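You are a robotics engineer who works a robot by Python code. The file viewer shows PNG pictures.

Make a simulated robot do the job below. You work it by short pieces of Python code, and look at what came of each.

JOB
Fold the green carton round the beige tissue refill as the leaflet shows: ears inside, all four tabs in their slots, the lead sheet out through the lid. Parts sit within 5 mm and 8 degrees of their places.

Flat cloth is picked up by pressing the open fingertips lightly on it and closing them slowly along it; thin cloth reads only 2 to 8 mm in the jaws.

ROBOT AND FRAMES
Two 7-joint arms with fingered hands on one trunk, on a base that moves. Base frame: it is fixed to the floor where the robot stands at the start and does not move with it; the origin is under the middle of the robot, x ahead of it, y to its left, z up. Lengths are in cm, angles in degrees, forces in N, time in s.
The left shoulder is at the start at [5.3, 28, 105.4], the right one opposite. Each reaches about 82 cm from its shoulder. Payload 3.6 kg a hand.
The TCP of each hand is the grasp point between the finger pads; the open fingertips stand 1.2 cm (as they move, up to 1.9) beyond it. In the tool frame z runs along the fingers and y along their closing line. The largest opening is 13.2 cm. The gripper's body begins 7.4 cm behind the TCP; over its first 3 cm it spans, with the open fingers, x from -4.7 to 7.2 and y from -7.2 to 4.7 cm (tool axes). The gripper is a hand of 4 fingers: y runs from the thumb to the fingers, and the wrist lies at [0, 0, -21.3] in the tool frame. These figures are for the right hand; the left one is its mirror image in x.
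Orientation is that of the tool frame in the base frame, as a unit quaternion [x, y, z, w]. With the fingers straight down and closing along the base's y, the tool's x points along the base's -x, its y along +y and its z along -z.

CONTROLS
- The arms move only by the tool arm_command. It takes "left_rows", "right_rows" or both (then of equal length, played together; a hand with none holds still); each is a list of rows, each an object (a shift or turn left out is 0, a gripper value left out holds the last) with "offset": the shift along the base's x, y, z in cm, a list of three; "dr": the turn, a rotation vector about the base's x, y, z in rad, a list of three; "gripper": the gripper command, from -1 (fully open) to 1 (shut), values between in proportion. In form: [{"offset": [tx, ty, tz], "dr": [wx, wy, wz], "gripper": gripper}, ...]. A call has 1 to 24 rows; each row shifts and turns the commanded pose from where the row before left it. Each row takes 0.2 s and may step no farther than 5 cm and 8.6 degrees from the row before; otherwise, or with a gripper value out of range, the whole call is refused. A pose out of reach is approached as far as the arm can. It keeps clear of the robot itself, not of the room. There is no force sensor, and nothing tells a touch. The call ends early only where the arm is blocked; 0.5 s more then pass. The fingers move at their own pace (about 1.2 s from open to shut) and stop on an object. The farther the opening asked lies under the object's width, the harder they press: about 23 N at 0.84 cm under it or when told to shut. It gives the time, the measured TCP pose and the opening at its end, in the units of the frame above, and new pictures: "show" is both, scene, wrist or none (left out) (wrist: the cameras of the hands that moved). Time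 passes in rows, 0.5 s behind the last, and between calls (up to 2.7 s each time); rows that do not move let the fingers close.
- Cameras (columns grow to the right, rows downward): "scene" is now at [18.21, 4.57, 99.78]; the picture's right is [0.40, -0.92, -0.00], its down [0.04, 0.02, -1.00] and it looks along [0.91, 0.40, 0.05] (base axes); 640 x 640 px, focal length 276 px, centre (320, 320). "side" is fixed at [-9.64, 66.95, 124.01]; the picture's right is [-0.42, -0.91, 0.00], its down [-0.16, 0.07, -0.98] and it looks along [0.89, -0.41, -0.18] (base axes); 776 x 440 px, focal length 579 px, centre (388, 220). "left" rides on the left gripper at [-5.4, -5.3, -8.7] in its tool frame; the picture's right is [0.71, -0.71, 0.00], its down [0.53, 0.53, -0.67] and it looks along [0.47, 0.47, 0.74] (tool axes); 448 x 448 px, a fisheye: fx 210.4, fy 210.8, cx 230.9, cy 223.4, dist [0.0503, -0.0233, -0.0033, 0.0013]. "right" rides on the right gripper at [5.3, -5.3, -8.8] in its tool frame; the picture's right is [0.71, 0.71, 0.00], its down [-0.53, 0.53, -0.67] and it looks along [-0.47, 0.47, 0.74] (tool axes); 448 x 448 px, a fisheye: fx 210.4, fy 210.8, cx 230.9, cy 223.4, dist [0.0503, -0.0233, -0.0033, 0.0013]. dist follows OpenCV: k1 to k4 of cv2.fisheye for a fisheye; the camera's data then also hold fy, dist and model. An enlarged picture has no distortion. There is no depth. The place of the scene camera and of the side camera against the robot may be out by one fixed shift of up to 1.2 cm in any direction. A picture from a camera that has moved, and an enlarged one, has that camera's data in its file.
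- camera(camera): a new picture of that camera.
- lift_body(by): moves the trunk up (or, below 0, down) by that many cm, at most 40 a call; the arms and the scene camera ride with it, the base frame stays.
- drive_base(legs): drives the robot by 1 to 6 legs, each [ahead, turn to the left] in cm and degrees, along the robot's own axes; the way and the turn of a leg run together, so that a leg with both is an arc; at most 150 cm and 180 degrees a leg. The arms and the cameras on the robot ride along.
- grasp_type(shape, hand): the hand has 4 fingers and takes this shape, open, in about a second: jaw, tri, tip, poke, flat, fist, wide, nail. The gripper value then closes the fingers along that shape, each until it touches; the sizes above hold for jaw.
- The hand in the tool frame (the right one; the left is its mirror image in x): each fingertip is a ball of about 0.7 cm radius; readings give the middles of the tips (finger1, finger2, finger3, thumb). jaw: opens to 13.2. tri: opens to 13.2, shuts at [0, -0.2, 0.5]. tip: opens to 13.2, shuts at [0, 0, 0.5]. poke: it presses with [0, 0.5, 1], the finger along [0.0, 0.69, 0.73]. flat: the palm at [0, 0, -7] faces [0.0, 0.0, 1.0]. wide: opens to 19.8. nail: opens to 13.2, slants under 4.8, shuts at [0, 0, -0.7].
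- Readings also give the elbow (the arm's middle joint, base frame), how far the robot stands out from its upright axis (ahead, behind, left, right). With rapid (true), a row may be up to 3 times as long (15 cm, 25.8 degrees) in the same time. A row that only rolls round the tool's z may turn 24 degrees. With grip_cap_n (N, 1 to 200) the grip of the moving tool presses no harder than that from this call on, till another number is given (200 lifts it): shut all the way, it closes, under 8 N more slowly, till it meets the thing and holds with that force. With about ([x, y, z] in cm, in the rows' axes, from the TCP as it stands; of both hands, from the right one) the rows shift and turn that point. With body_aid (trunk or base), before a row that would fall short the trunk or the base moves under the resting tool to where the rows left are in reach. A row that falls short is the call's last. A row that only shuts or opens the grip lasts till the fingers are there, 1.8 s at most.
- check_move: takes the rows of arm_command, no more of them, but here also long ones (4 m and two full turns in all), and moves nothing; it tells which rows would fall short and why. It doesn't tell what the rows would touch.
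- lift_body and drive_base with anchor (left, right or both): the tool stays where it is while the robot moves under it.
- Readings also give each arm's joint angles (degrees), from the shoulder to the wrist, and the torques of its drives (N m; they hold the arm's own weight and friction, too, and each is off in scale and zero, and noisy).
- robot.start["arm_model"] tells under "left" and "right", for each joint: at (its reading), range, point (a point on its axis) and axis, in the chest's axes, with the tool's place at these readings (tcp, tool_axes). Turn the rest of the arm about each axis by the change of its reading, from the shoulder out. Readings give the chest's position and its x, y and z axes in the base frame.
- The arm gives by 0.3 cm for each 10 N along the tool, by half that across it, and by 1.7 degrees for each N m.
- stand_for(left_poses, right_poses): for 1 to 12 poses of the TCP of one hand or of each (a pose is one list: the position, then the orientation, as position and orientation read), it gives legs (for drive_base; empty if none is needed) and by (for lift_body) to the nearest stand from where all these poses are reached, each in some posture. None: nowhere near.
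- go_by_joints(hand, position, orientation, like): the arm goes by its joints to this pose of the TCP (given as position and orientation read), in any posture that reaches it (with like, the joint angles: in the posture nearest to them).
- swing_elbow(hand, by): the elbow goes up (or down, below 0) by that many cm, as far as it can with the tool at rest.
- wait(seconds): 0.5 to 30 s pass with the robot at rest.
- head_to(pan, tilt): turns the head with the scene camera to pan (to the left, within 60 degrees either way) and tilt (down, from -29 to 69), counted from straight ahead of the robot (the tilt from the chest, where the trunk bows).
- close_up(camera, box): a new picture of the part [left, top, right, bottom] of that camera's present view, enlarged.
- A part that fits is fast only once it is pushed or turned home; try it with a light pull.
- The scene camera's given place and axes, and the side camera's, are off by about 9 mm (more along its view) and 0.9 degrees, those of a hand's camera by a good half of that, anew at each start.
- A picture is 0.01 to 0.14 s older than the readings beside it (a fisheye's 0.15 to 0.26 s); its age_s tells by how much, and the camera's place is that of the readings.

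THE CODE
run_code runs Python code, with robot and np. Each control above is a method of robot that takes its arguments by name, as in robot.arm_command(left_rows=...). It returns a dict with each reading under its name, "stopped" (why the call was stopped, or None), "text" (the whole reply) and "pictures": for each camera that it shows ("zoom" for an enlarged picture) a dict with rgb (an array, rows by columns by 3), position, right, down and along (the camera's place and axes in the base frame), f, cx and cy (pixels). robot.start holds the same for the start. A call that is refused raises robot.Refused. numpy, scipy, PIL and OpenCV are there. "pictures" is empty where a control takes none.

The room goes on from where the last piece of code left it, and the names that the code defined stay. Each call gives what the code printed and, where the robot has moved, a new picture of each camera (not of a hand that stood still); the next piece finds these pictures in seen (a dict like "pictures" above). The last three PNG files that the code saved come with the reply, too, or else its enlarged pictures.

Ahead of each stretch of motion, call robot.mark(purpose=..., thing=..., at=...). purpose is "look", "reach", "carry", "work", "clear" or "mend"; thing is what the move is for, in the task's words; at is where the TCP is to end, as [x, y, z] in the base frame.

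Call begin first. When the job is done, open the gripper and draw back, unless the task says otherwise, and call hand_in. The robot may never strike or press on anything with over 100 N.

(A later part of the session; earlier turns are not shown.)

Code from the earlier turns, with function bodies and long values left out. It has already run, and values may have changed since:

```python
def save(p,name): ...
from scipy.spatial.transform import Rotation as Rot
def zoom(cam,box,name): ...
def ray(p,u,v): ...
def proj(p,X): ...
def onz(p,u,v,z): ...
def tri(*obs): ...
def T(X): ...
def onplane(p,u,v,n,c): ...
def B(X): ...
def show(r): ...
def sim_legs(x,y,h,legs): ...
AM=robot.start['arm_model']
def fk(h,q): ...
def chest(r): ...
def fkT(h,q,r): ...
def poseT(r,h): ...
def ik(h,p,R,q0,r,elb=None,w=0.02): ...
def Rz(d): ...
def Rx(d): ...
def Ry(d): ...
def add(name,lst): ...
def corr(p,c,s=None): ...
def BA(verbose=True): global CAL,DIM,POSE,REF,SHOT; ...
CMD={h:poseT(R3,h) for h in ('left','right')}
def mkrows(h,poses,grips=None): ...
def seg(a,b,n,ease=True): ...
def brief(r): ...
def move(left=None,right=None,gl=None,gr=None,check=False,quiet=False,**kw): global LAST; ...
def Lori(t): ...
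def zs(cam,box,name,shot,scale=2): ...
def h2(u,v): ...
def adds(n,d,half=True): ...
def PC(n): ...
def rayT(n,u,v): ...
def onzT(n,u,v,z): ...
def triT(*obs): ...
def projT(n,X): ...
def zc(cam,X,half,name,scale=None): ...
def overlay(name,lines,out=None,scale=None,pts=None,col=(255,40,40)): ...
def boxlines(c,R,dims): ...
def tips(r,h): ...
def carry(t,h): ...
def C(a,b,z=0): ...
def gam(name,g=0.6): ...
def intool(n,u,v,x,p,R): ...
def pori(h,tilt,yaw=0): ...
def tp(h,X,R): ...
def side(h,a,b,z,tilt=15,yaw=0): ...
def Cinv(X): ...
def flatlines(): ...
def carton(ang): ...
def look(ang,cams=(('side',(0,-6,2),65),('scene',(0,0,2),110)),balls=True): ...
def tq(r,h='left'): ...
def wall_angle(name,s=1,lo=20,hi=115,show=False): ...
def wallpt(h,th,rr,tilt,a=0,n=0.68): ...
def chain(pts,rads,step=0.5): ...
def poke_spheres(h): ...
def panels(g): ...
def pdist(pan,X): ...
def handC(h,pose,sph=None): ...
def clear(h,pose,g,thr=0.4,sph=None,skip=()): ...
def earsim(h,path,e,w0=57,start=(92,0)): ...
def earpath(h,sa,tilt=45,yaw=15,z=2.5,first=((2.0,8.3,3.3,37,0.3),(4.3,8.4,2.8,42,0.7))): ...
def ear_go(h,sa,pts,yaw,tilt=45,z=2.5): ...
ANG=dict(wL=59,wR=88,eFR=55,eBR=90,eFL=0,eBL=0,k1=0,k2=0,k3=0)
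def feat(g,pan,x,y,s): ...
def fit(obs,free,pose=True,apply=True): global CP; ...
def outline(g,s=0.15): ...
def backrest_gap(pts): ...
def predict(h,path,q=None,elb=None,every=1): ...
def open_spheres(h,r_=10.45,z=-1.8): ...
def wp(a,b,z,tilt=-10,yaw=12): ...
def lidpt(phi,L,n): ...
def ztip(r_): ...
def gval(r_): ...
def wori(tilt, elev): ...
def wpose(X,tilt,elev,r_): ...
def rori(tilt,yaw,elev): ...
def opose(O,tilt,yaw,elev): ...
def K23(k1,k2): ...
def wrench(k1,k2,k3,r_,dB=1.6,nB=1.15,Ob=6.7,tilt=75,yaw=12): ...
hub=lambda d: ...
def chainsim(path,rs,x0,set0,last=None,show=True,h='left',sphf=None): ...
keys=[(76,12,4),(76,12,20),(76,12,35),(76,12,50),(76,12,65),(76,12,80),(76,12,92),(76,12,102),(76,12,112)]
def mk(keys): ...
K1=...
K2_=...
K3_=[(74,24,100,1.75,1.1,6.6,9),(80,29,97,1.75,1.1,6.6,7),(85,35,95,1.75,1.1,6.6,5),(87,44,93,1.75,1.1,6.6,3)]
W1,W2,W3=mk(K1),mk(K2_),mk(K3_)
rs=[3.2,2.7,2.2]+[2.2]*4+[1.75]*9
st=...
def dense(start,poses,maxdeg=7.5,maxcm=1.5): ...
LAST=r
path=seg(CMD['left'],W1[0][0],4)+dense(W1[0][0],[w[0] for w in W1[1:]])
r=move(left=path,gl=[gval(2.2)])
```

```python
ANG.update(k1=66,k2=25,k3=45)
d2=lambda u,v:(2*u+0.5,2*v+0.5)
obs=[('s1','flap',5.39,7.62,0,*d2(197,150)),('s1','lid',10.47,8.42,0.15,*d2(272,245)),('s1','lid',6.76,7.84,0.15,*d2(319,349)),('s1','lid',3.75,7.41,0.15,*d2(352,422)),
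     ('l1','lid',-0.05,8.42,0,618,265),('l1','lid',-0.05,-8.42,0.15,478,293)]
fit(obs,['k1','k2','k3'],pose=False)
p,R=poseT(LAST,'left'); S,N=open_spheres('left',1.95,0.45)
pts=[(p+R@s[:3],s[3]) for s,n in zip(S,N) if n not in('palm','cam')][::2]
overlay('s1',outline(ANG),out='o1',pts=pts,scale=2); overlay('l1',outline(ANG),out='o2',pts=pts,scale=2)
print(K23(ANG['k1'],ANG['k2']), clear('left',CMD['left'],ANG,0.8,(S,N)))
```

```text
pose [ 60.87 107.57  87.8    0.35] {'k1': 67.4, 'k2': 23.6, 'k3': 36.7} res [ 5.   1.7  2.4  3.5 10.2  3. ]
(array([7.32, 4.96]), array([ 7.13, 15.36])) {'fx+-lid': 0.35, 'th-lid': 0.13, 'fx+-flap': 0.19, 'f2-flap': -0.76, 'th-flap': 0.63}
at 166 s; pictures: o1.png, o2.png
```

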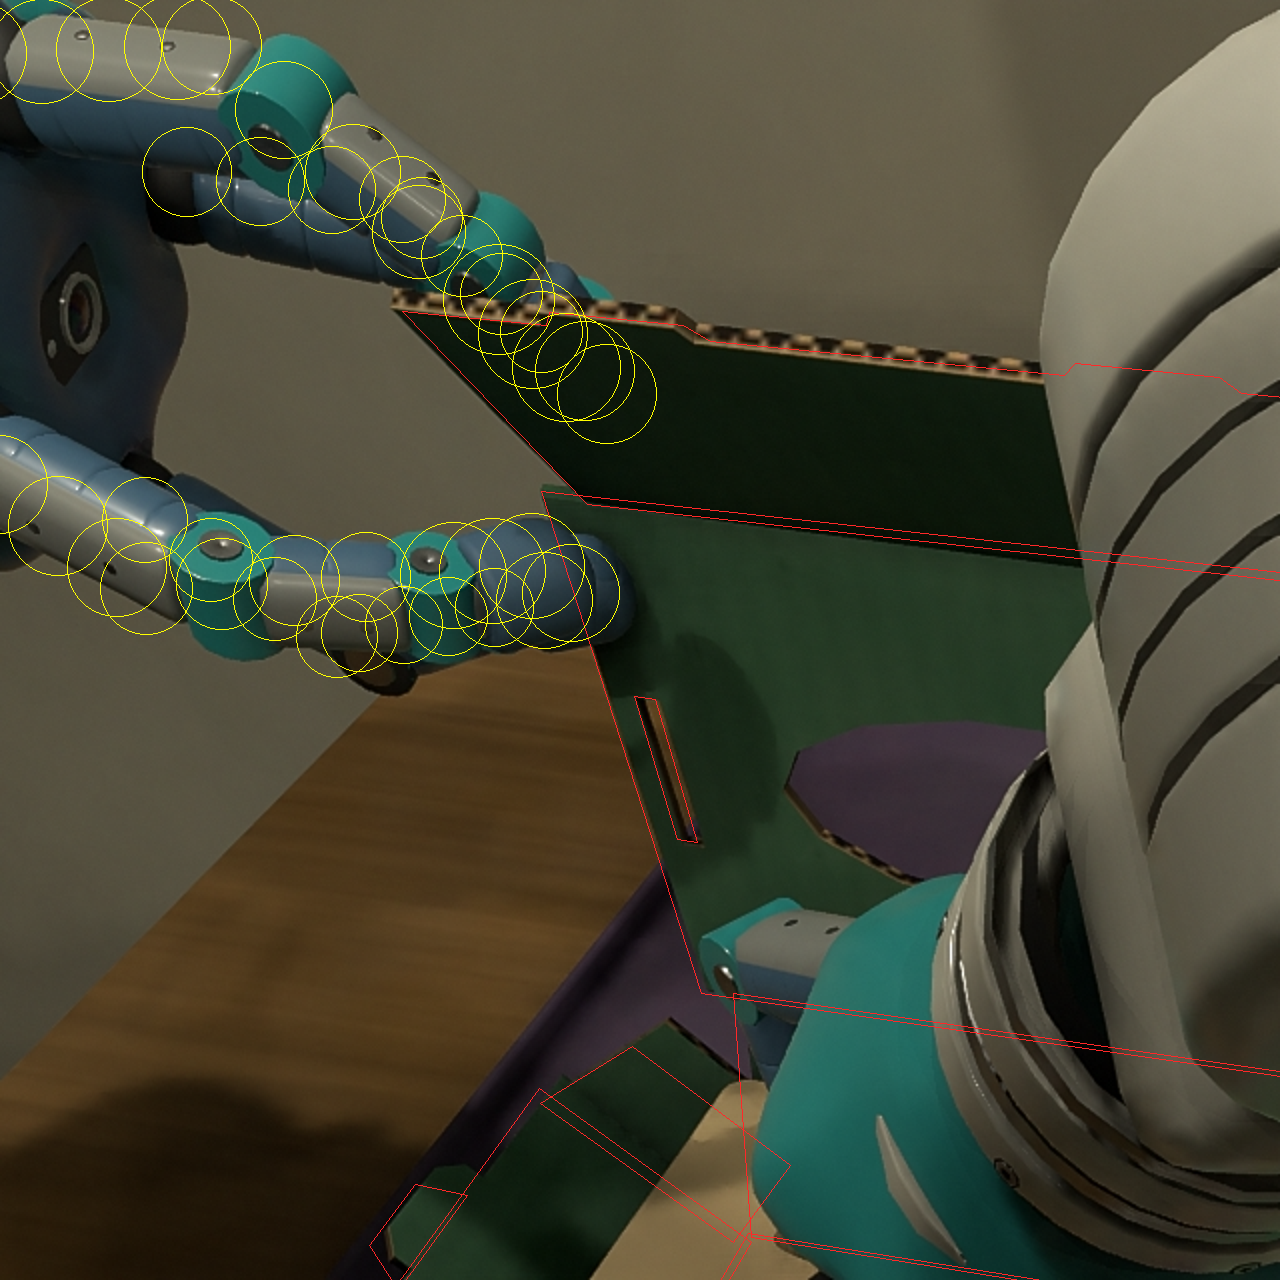

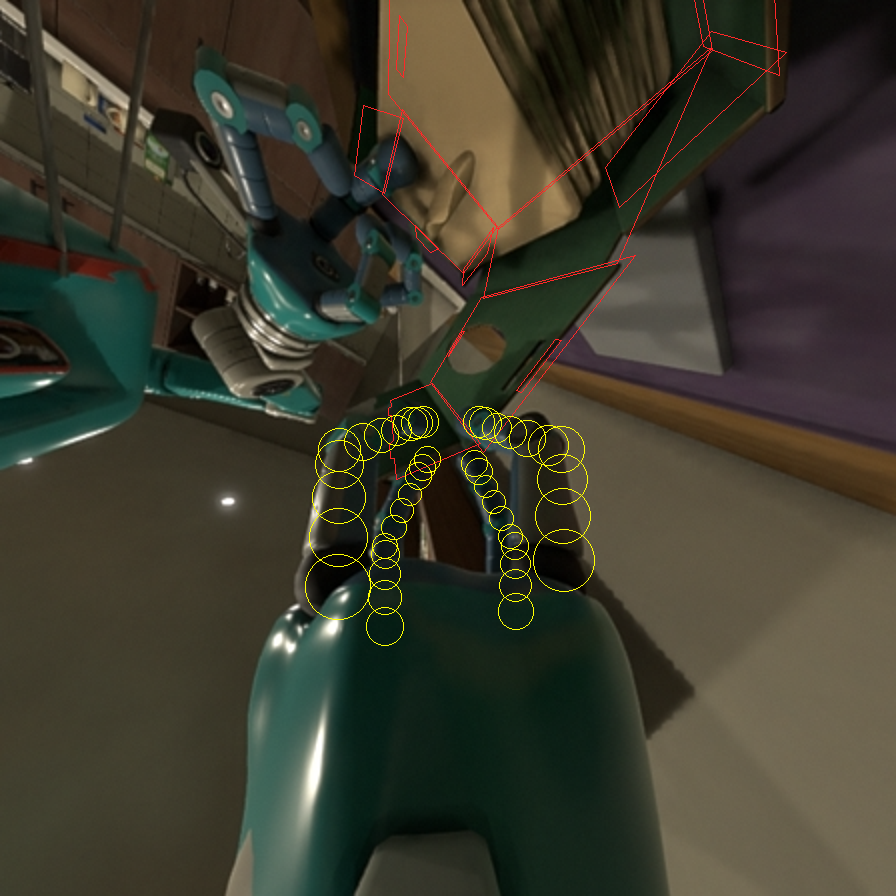

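```python
K2_=[(69,22,62,1.8,1.15,6.6,7),(69,22,72,1.8,1.1,6.6,8),(69,22,82,1.8,1.1,6.6,9),(69,22,90,1.8,1.05,6.6,10),(69,22,97,1.8,1.05,6.6,10)]
W2=mk(K2_); print([(round(float(w[1]),1),round(w[2])) for w in W2])
path=dense(CMD['left'],[w[0] for w in W2],maxdeg=7); print(len(path))
predict('left',path,every=4)
robot.mark(purpose='work',thing='front flap of the carton',at=[float(x) for x in B(path[-1][0])])
r=move(left=path,gl=[gval(1.95)])
print(r['left_fingertips']); print([np.round(Cinv(t),2) for t in tips(r,'left')])
zc('scene',C(5,6,14),85,'s1'); zc('left',C(6,5,15),160,'l1')
```

```text
[(2.9, 106), (3.3, 120), (3.7, 133), (4.0, 145), (4.2, 155)]
9
0 [ 54.  59. -88.  75.   2.  53.  40.] elbow [ 41.76 142.63 127.54] err 0.0 gap 16.0
4 [ 49.  60. -81.  78.  -3.  49.  16.] elbow [ 40.05 143.57 126.31] err 0.0 gap 14.8
8 [ 45.  60. -75.  79.  -8.  48.  -3.] elbow [ 38.9  143.89 125.06] err 0.0 gap 13.6
t 168.0 stopped None chest z 134.97
left [ 65.05 114.61 103.33] err [ 0.02 -0.11  0.28] [ 0.07 -0.05 -0.08] w 2.48 elbow [ 39.16 144.12 125.94] j [45.6, 60.9, -76.2, 80.3, -7.0, 47.5, -3.5]
right [ 58.1  106.99  93.83] err [0.1  0.01 0.88] [ 0.37 -0.28  0.03] w 0.0 elbow [ 52.19  71.53 125.59] j [74.8, 4.9, -102.6, 80.3, 38.4, -38.8, 63.9]
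[[-1.87, 0.03, 0.46], [0.02, 1.84, 0.53], [1.67, -0.02, 0.42], [0.01, -1.62, 0.38]]
[array([ 3.42,  6.92, 13.79]), array([ 2.72,  6.  , 16.13]), array([ 5.08,  6.3 , 16.85]), array([ 5.71,  7.1 , 14.78])]
at 168 s; pictures: scene, left, side, s1.png, l1.png
```

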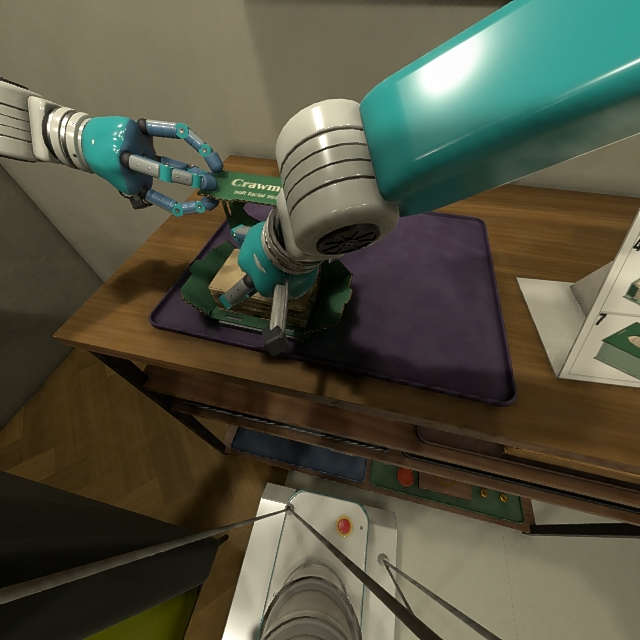

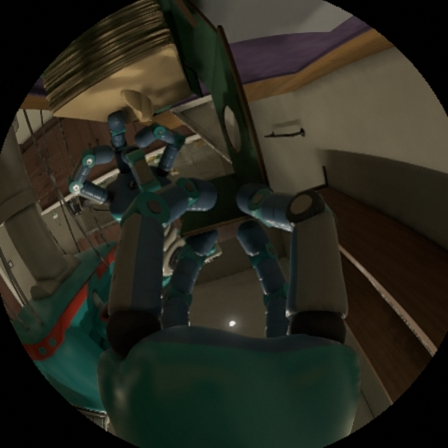

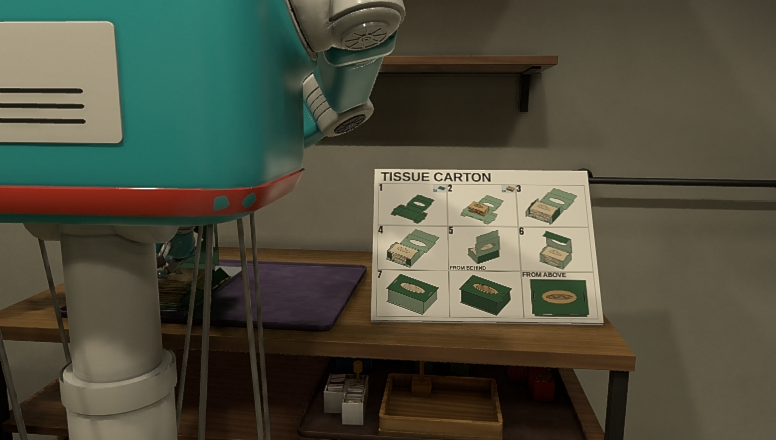

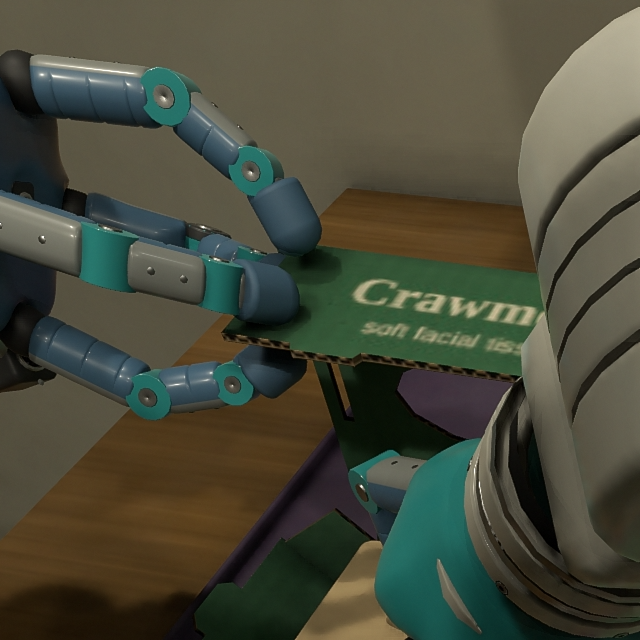

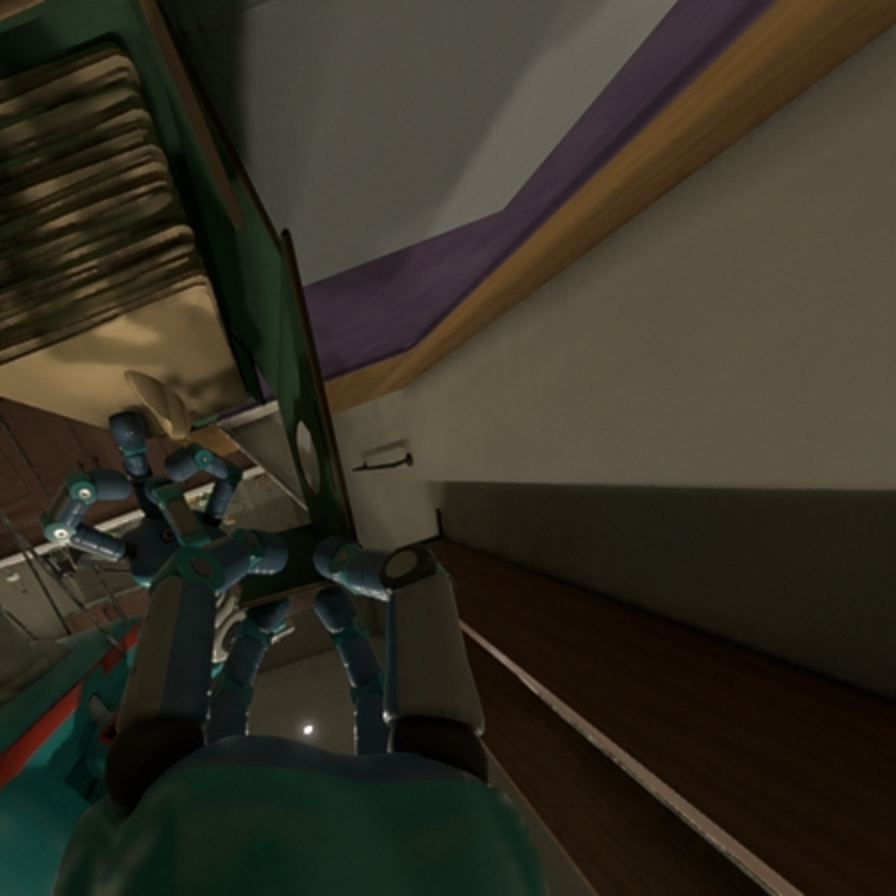

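```python
ANG.update(k1=68,k2=23,k3=92)
obs=[('s1','flap',5.39,7.62,0,*d2(223,335)),('s1','flap',5.39,2.7,0,*d2(362,356)),('s1','lid',3.75,7.41,0.15,*d2(352,420)),
     ('l1','lid',-0.05,8.42,0,286,231)]
fit(obs,['k1','k2','k3'],pose=False)
overlay('s1',outline(ANG),out='o1',scale=2); overlay('l1',outline(ANG),out='o2',scale=2)
print(K23(ANG['k1'],ANG['k2']))
```

```text
pose [ 60.87 107.57  87.8    0.35] {'k1': 71.0, 'k2': 18.6, 'k3': 95.3} res [1.7 3.7 6.9 7. ]
(array([6.99, 5.08]), array([ 7.08, 15.48]))
at 168 s; pictures: o1.png, o2.png
```

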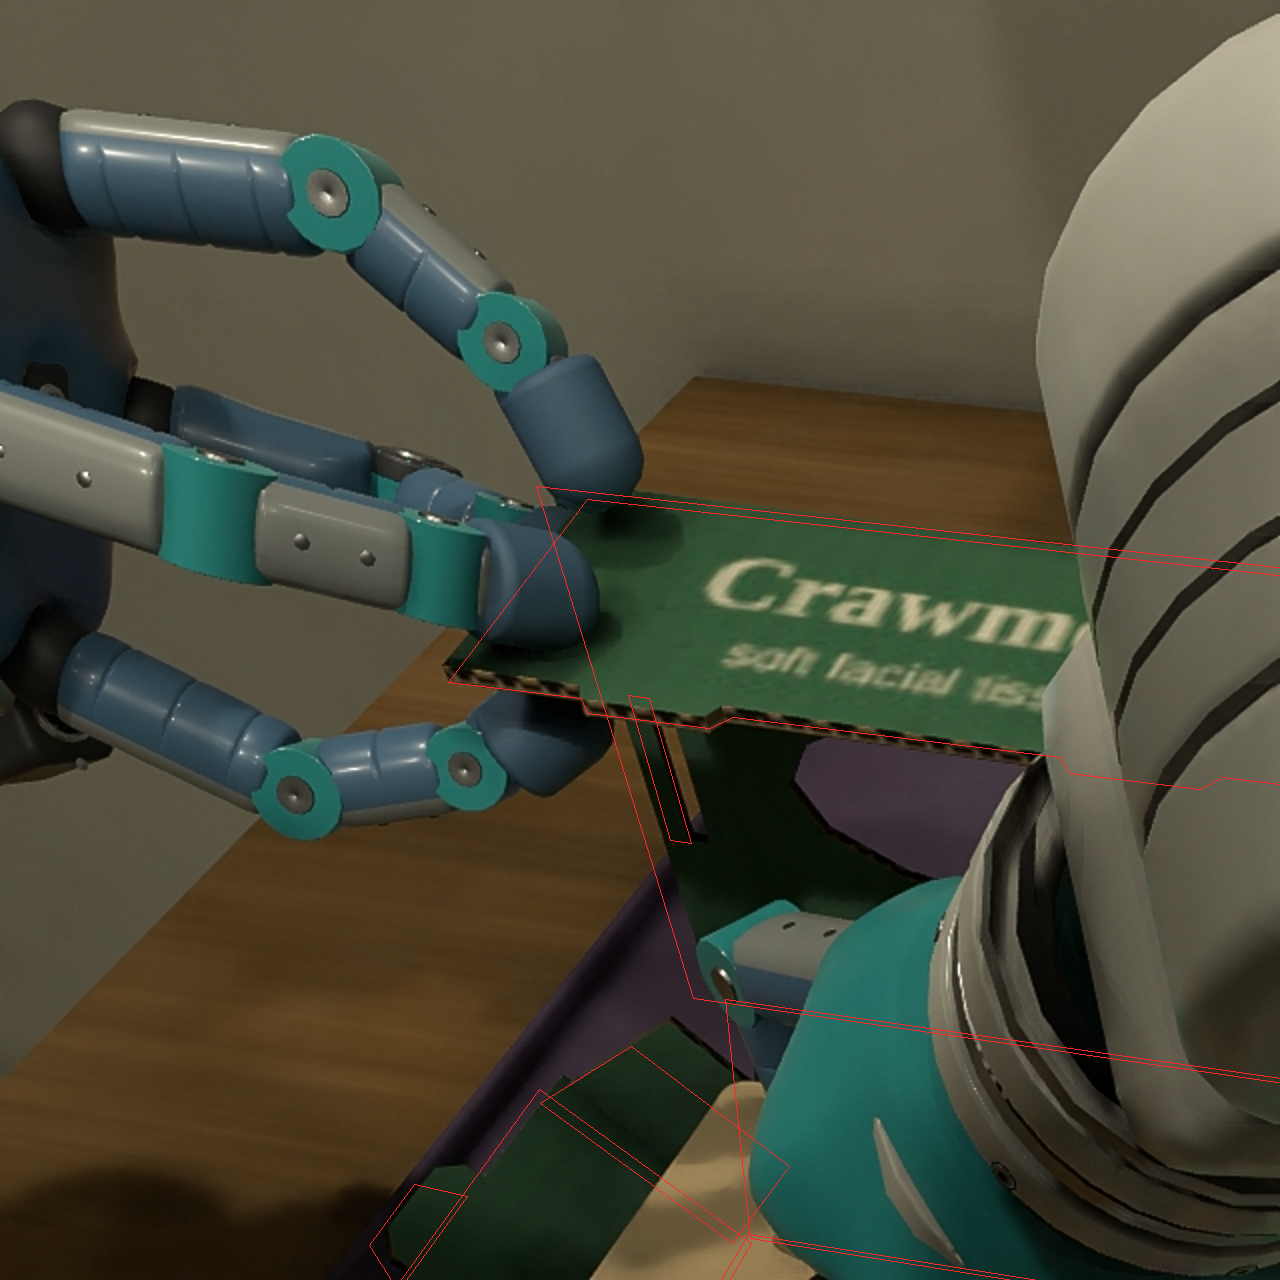

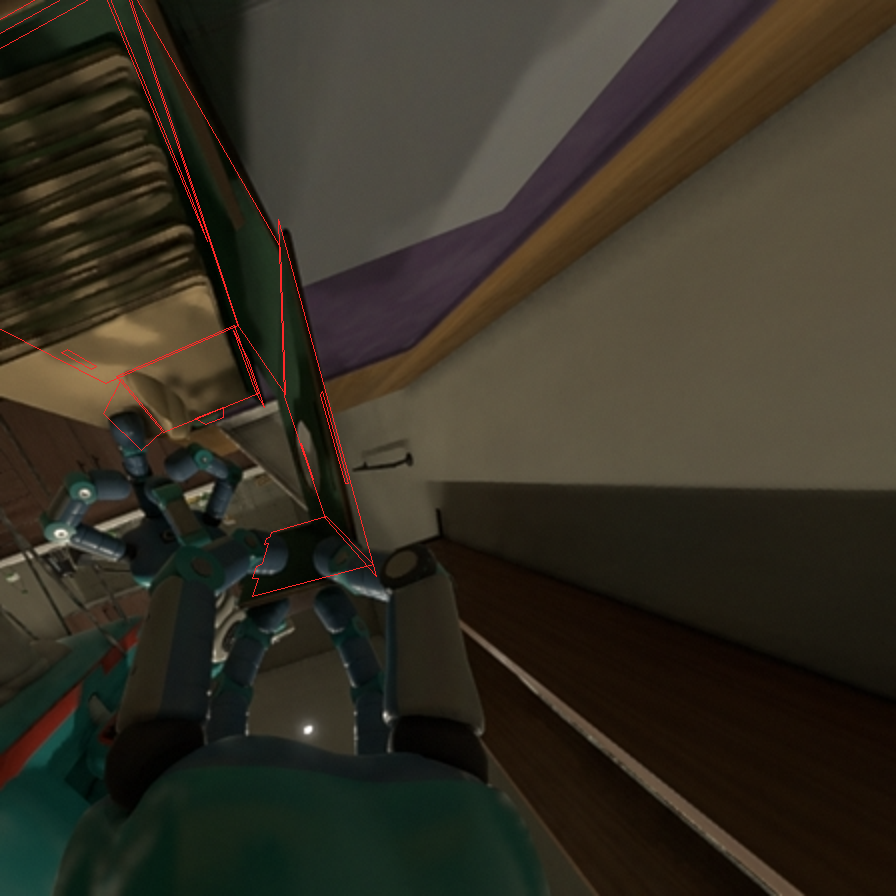

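```python
from scipy.interpolate import CubicSpline, PchipInterpolator
def lidpt(k1,beta,d,n=1.02):
    K2=K23(k1,0)[0]; t=np.radians(beta); return K2[0]-d*np.cos(t)+n*np.sin(t), K2[1]+d*np.sin(t)+n*np.cos(t)
def spl(keys,ts,n):
    f=PchipInterpolator(ts,np.array(keys,float)); return [f(i) for i in range(1,n+1)]
n=18
a_,z_=lidpt(88,43,4.2,1.6); print(a_,z_)
RK=spl([(-2.6,0.6,5.0,35,-35),(-3.0,2.0,7.8,35,-32),(-3.2,8,10.5,36,-20),(-1.5,12.6,11.5,36,0),(3.0,12.3,11.2,30,22),(4.3,8.5,10.4,22,40),(a_,5.8,z_,18,45)],[0,2,5,8,12,15,18],n)
RP=[side('right',*k) for k in RK]
LK=spl([(69,22,97,10),(69,22,98,10),(75,25,101,9),(81,30,99,7),(86,38,94,5),(88,49,88,3),(88,49,88,3)],[0,3,6,8.5,11,14.5,18],n)
LW=[wrench(k[0],k[1],k[2],1.8,dB=1.05,nB=1.15,Ob=6.6,tilt=73,yaw=k[3]) for k in LK]; LP=[w[0] for w in LW]
sph=open_spheres('left',1.8,0.5)
for i in range(n):
    g=dict(ANG); g.update(k1=LK[i][0],k2=LK[i][1]+1,k3=LK[i][2]-3)
    print(i,LK[i].round(0),round(LW[i][2]),'R',clear('right',RP[i],g,0.9),'L',clear('left',LP[i],g,0.9,sph,skip=('lid','flap')))
predict('left',LP,every=4); predict('right',RP,every=3)
move(left=LP,right=RP,check=True)
```

```text
3.4114590611632374 9.411208583458194
0 [69. 22. 97. 10.] 155 R {'thumb-refill': 0.77} L {}
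1 [69. 22. 98. 10.] 156 R {} L {}
2 [69. 22. 98. 10.] 157 R {} L {}
3 [70. 22. 99. 10.] 160 R {} L {}
4 [ 72.  24. 100.   9.] 165 R {} L {}
5 [ 75.  25. 101.   9.] 170 R {} L {}
6 [ 77.  27. 101.   8.] 173 R {} L {}
7 [ 80.  29. 100.   7.] 177 R {} L {}
8 [82. 31. 98.  7.] 180 R {} L {}
9 [84. 35. 96.  6.] 182 R {} L {}
10 [86. 38. 94.  5.] 184 R {} L {}
11 [87. 42. 92.  4.] 186 R {} L {}
12 [88. 46. 90.  4.] 187 R {} L {}
13 [88. 49. 88.  3.] 188 R {} L {}
14 [88. 49. 88.  3.] 188 R {} L {}
15 [88. 49. 88.  3.] 188 R {} L {}
16 [88. 49. 88.  3.] 188 R {} L {}
17 [88. 49. 88.  3.] 188 R {'thumb-lid': 0.81} L {}
0 [ 45.  60. -76.  79.  -7.  48.  -4.] elbow [ 39.06 143.86 125.29] err 0.0 gap 13.8
4 [ 43.  61. -74.  81.  -9.  48. -13.] elbow [ 38.1  144.33 124.83] err 0.0 gap 13.2
8 [ 37.  62. -71.  85. -14.  48. -28.] elbow [ 36.1  145.16 123.9 ] err 0.0 gap 11.6
12 [ 34.  61. -70.  85. -17.  51. -38.] elbow [ 34.9  145.15 122.52] err 0.0 gap 9.9
16 [ 33.  61. -69.  84. -17.  51. -40.] elbow [ 34.79 145.04 122.19] err 0.0 gap 9.7
17 [ 33.  61. -69.  84. -17.  51. -40.] elbow [ 34.79 145.04 122.19] err 0.0 gap 9.7
0 [  75.    6. -102.   83.   38.  -41.   66.] elbow [ 52.38  70.79 125.87] err 0.0 gap 33.0
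3 [  80.   18. -104.   97.   39.  -35.   60.] elbow [ 54.3   65.39 129.95] err 0.0 gap 38.2
6 [  94.   24. -122.   99.   47.   -8.   49.] elbow [ 55.06  63.96 138.14] err 0.0 gap 46.7
9 [ 105.   12. -141.   82.   40.   23.   57.] elbow [ 53.94  71.5  141.46] err 0.0 gap 51.4
12 [ 103.    2. -147.   60.   22.   43.   66.] elbow [ 52.88  75.73 138.6 ] err 0.0 gap 51.7
15 [  97.   -9. -147.   37.    6.   56.   72.] elbow [ 50.74  79.73 133.4 ] err 0.0 gap 46.9
17 [  95.  -13. -147.   32.    2.   58.   74.] elbow [ 49.65  81.13 131.95] err 0.0 gap 44.6
every row is in reach
left fingertips at the last pose, as now bent (base frame): [[106.7, 70.7, 96.7], [104.7, 71.2, 98.2], [105.8, 70.0, 100.1], [107.8, 69.6, 98.8]]
right fingertips at the last pose, as now bent (base frame): [[105.1, 54.5, 100.2], [106.4, 56.8, 100.8], [108.8, 55.5, 100.2], [106.6, 56.0, 97.2]]
at 168 s; pictures: scene, side
```

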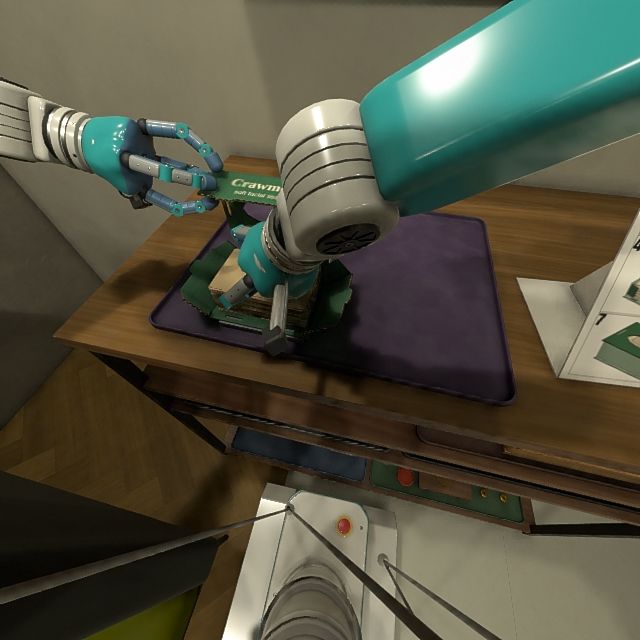

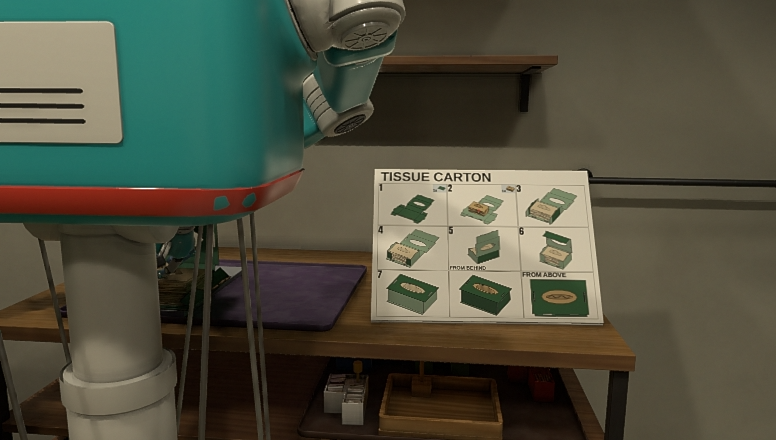

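```python
a_,z_=lidpt(88,43,4.2,1.7)
RK=spl([(-2.6,0.6,5.0,35,-35),(-3.0,2.0,7.8,35,-32),(-3.2,8,10.5,36,-20),(-1.5,12.4,11.3,36,0),(2.8,12.0,11.0,30,20),(4.2,8.5,10.3,22,36),(a_,5.8,z_,18,42)],[0,2,5,8,12,15,18],n)
RP=[side('right',*k) for k in RK]
robot.mark(purpose='work',thing='lid of the carton',at=[float(x) for x in B(LP[-1][0])])
r=move(left=LP,right=RP)
print(r['left_fingertips']); print([np.round(Cinv(t),2) for t in tips(r,'left')]); print([np.round(Cinv(t),2) for t in tips(r,'right')])
zc('scene',C(0,1,7),85,'s1'); zc('left',C(0,5,9),170,'l1'); zc('right',C(1,-5,7),170,'r1')
```

```text
t 173.1 stopped None chest z 134.68
left [ 56.81 114.59  98.66] err [-0.05 -0.09  0.03] [ 0.08 -0.09 -0.02] w 2.57 elbow [ 35.11 145.42 122.57] j [33.7, 62.1, -70.4, 86.3, -16.4, 50.2, -40.0]
right [ 64.66 101.57  97.73] err [ 0.16 -0.16  0.2 ] [ 0.01 -0.12  0.07] w 0.0 elbow [ 50.77  75.48 124.49] j [71.6, -3.3, -67.2, 38.0, 84.7, -76.0, -81.5]
[[-1.87, 0.03, 0.46], [-0.03, 1.91, 0.51], [1.85, -0.03, 0.48], [0.0, -1.86, 0.51]]
[array([-3.77,  7.15,  8.96]), array([-5.88,  6.54, 10.41]), array([-4.21,  6.03, 12.47]), array([-2.15,  6.56, 10.98])]
[array([ 2.85, -7.89, 12.48]), array([ 3.05, -5.24, 13.13]), array([ 5.79, -5.29, 12.56]), array([ 3.64, -5.95,  9.48])]
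at 173 s; pictures: scene, right, left, side, s1.png, l1.png, r1.png
```

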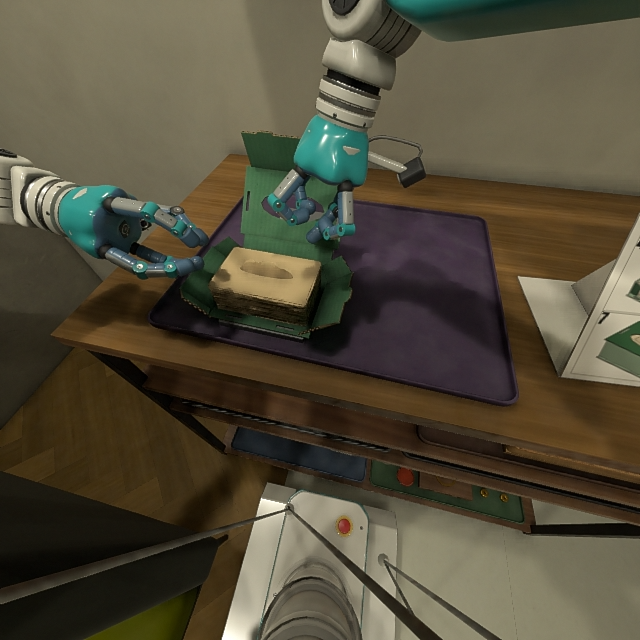

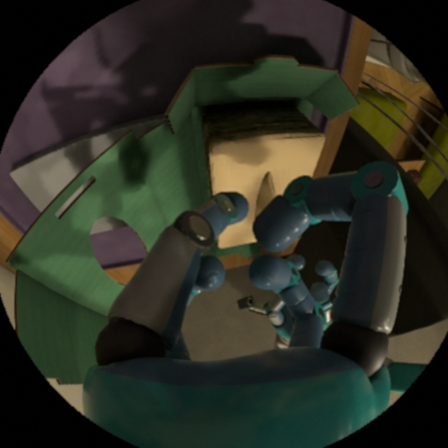

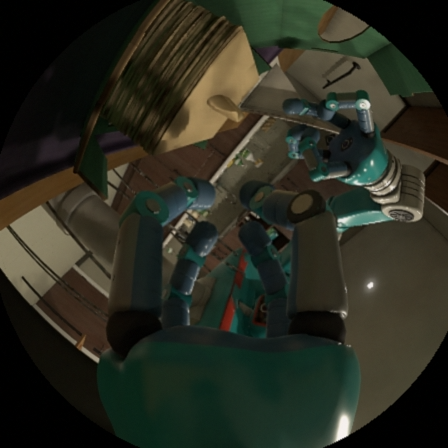

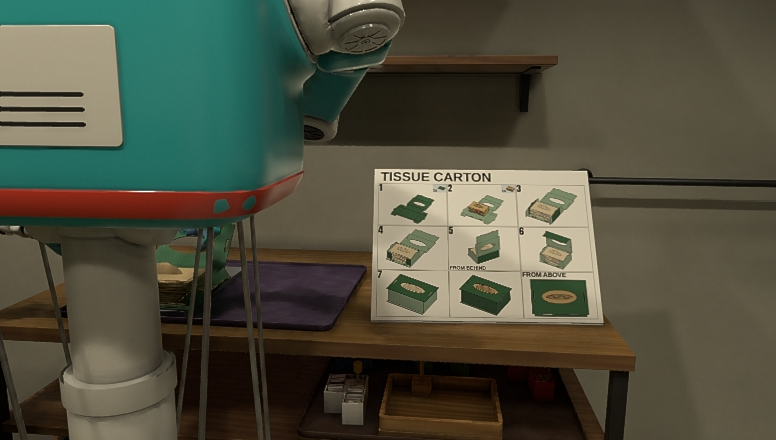

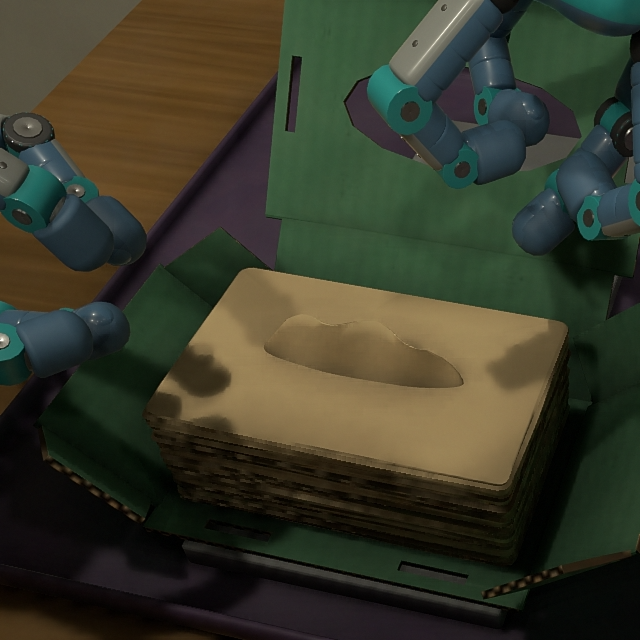

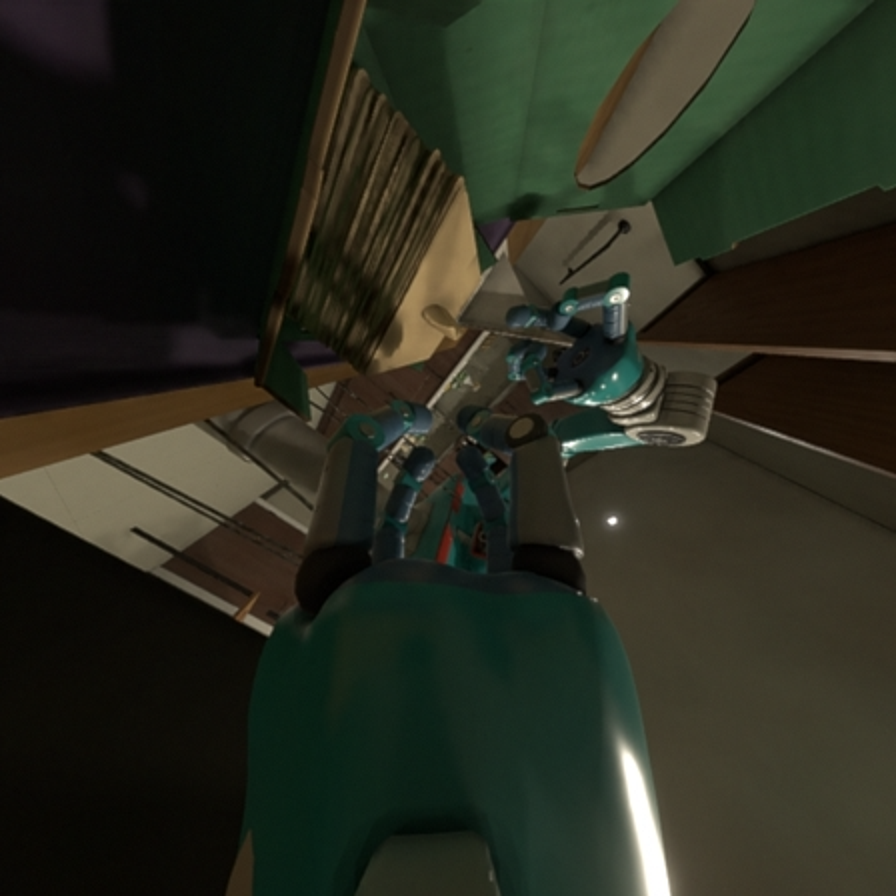

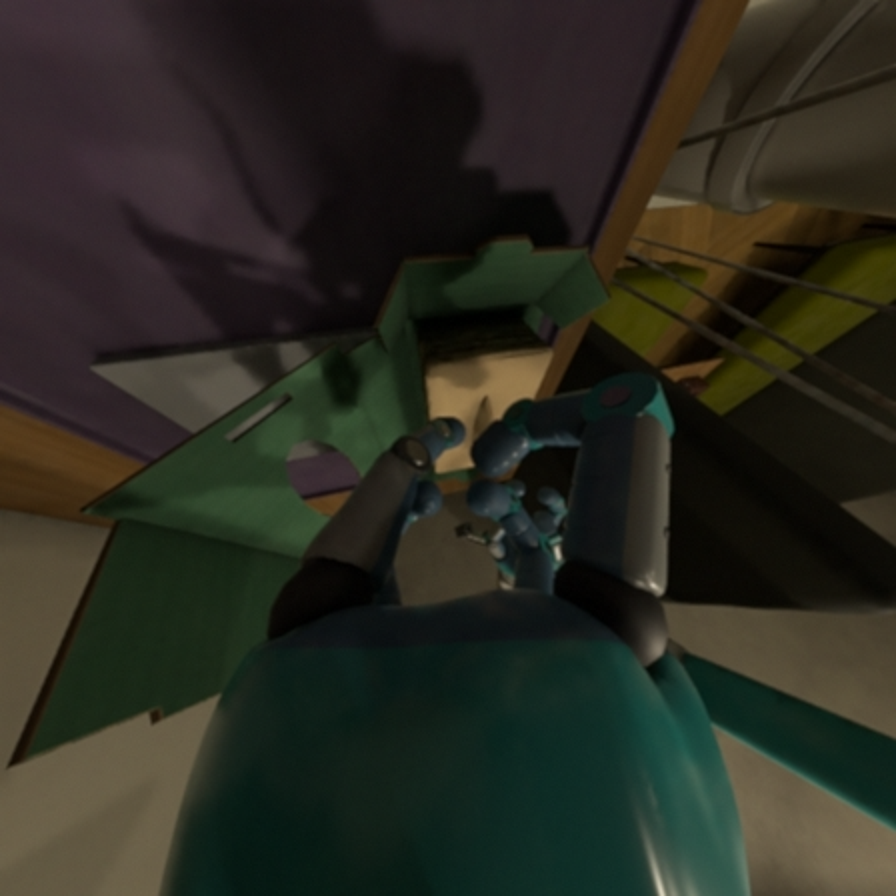

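```python
zc('scene',C(4,0,6),120,'s1',2); zc('side',C(4,-4,5),70,'d1'); zc('right',C(4,-6,4),120,'r1')
```

```text
at 173 s; pictures: s1.png, d1.png, r1.png
```

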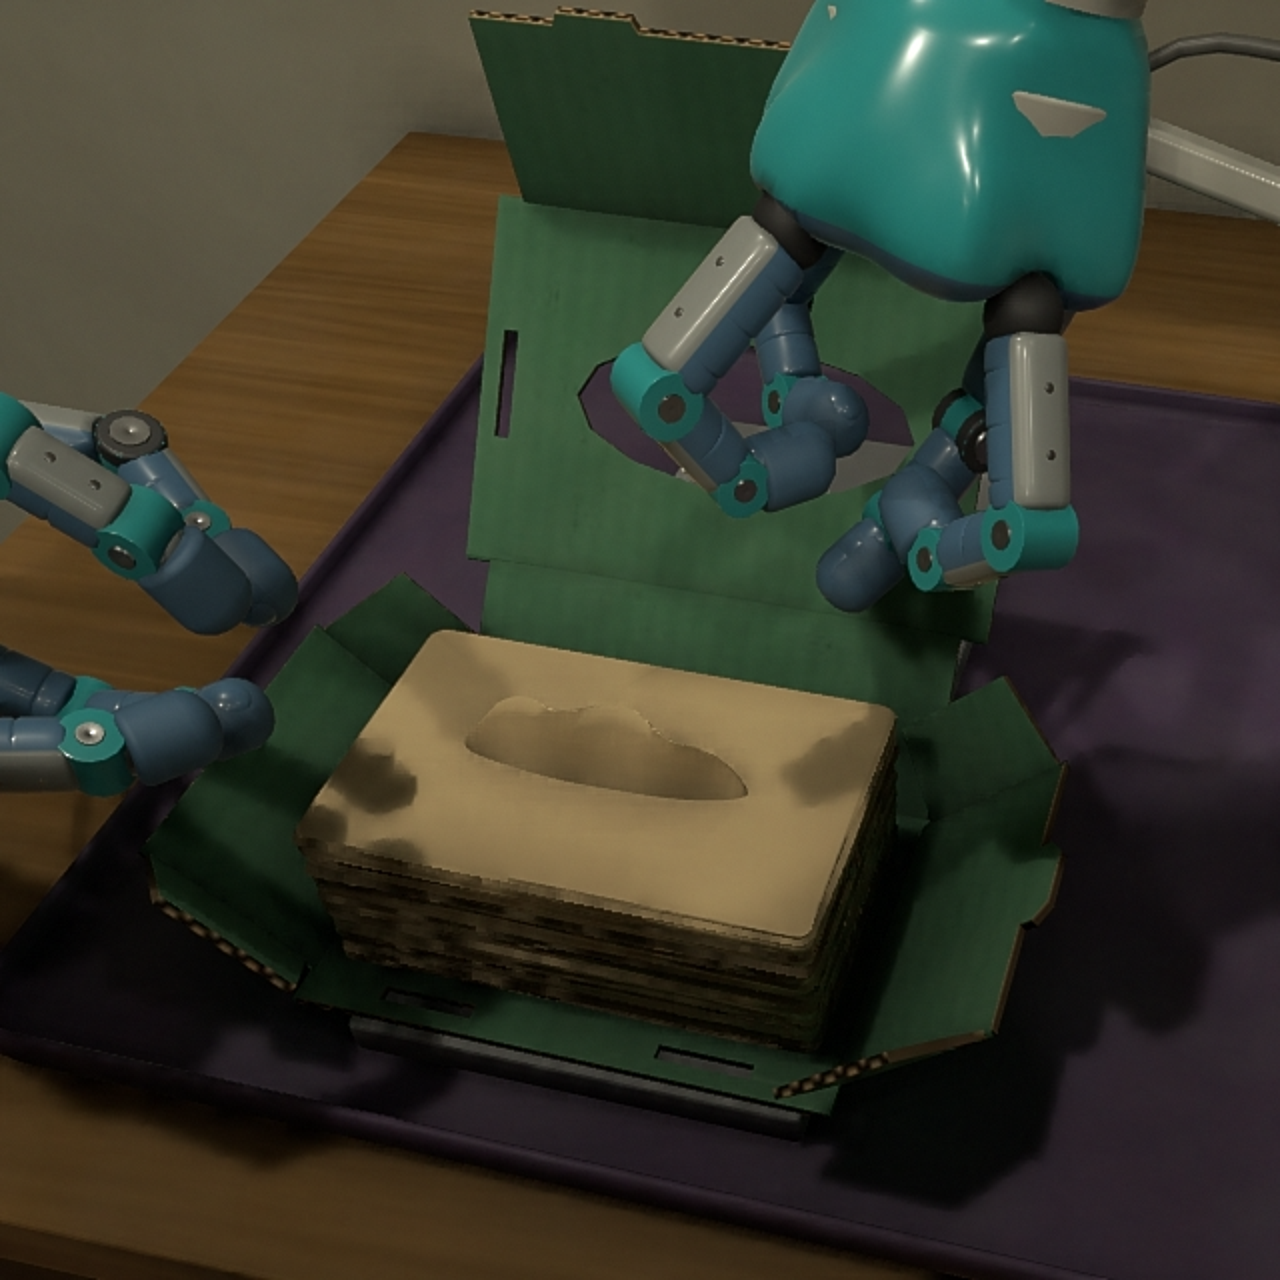

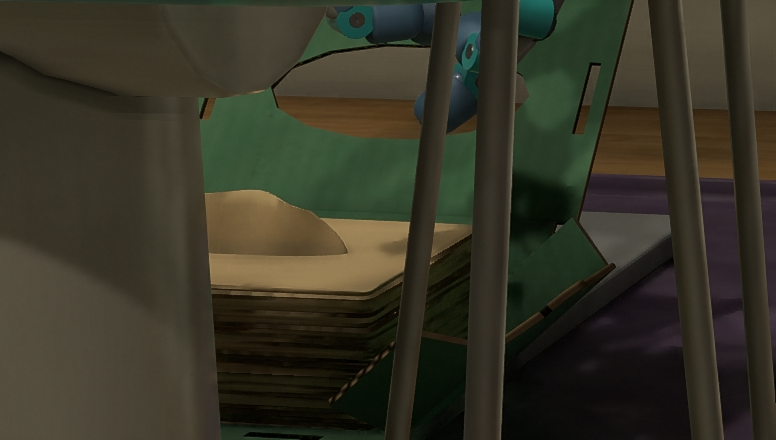

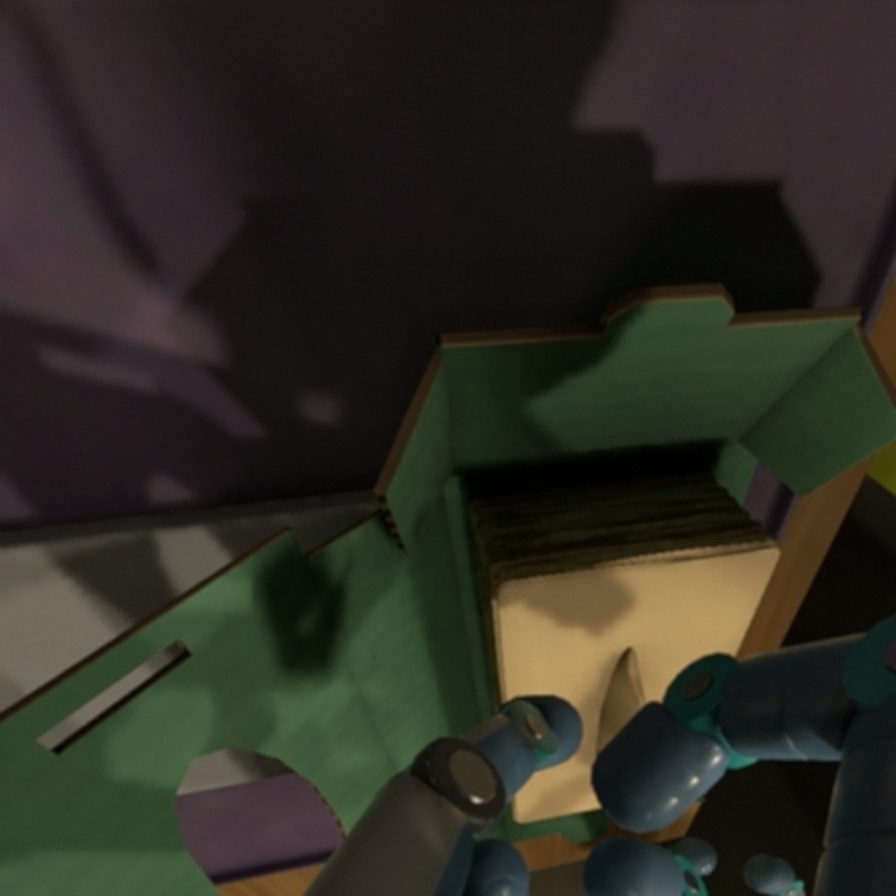

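```python
ANG.update(k1=55,k2=3,k3=50,eBL=65,eBR=65)
obs=[('s1','flap',5.39,7.62,0,471,16),('s1','lid',10.47,8.42,0.15,500,196),('s1','lid',-0.05,8.42,0.15,467,555),('s1','lid',-0.05,-8.42,0.15,989,642),
 ('s1','lid',6.76,7.84,0.15,504,329),('s1','lid',3.75,7.41,0.15,508,438),
 ('s1','base',-5.91,-7.72,0,832,1114),('s1','base',-4.95,-2.67,0,660,1046),('s1','base',-5.4,-5.36,0,751,1070),('s1','base',-4.95,5.36,0,389,989),
 ('s1','wR',-4.86,5.38,0,996,1032),('s1','wR',4.86,5.38,0,1064,767),('s1','eBR',3.0,4.5,0,1004,678),('s1','eFR',3.0,0.58,0,779,1092),
 ('s1','wL',4.86,5.38,0.15,318,627),('s1','eBL',3.0,4.5,0.15,402,574),('s1','wL',-4.86,5.38,0.15,146,850),('s1','eFL',3.0,0.58,0,290,987),('s1','eFL',3.0,4.5,0,155,897),
 ('r1','wR',4.86,5.38,0,441,342),('r1','wR',-4.86,5.38,0,859,315),('r1','eBR',3.0,4.5,0,380,495),('r1','lid',-0.05,-8.42,0.15,289,532),('r1','lid',3.75,-7.41,0.15,190,655),('r1','lid',6.76,-7.84,0.15,37,742),('r1','eFR',3.0,0.58,0.15,797,497),
 ('d1','wR',4.86,5.38,0,613,265),('d1','eBR',3.0,4.5,0,574,219),('d1','eFR',3.0,0.58,0,331,402),('d1','lid',6.76,-7.84,0.15,602,63),('d1','lid',3.75,-7.41,0.15,572,134)]
fit(obs,['k1','k2','k3','wL','wR','eBL','eBR','eFL','eFR'])
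overlay('s1',outline(ANG),out='o1',scale=2); overlay('r1',outline(ANG),out='o2',scale=2); overlay('l1',outline(ANG),out='o3',scale=2)
```

```text
pose [ 61.01 107.4   87.8   -1.55] {'k1': 44.6, 'k2': 5.3, 'k3': 52.2, 'wL': 43.4, 'wR': 42.3, 'eBL': 49.2, 'eBR': 51.8, 'eFL': 46.0, 'eFR': 46.7} res [1.4 1.  1.5 1.5 0.4 1.2 1.7 1.4 3.5 2.1 2.3 3.1 1.6 2.7 0.9 0.9 2.  1.8 1.  3.9 3.4 3.5 4.7 3.3 5.8 1.7 0.9 2.  2.1 2.7 2. ]
at 173 s; pictures: o1.png, o2.png, o3.png
```

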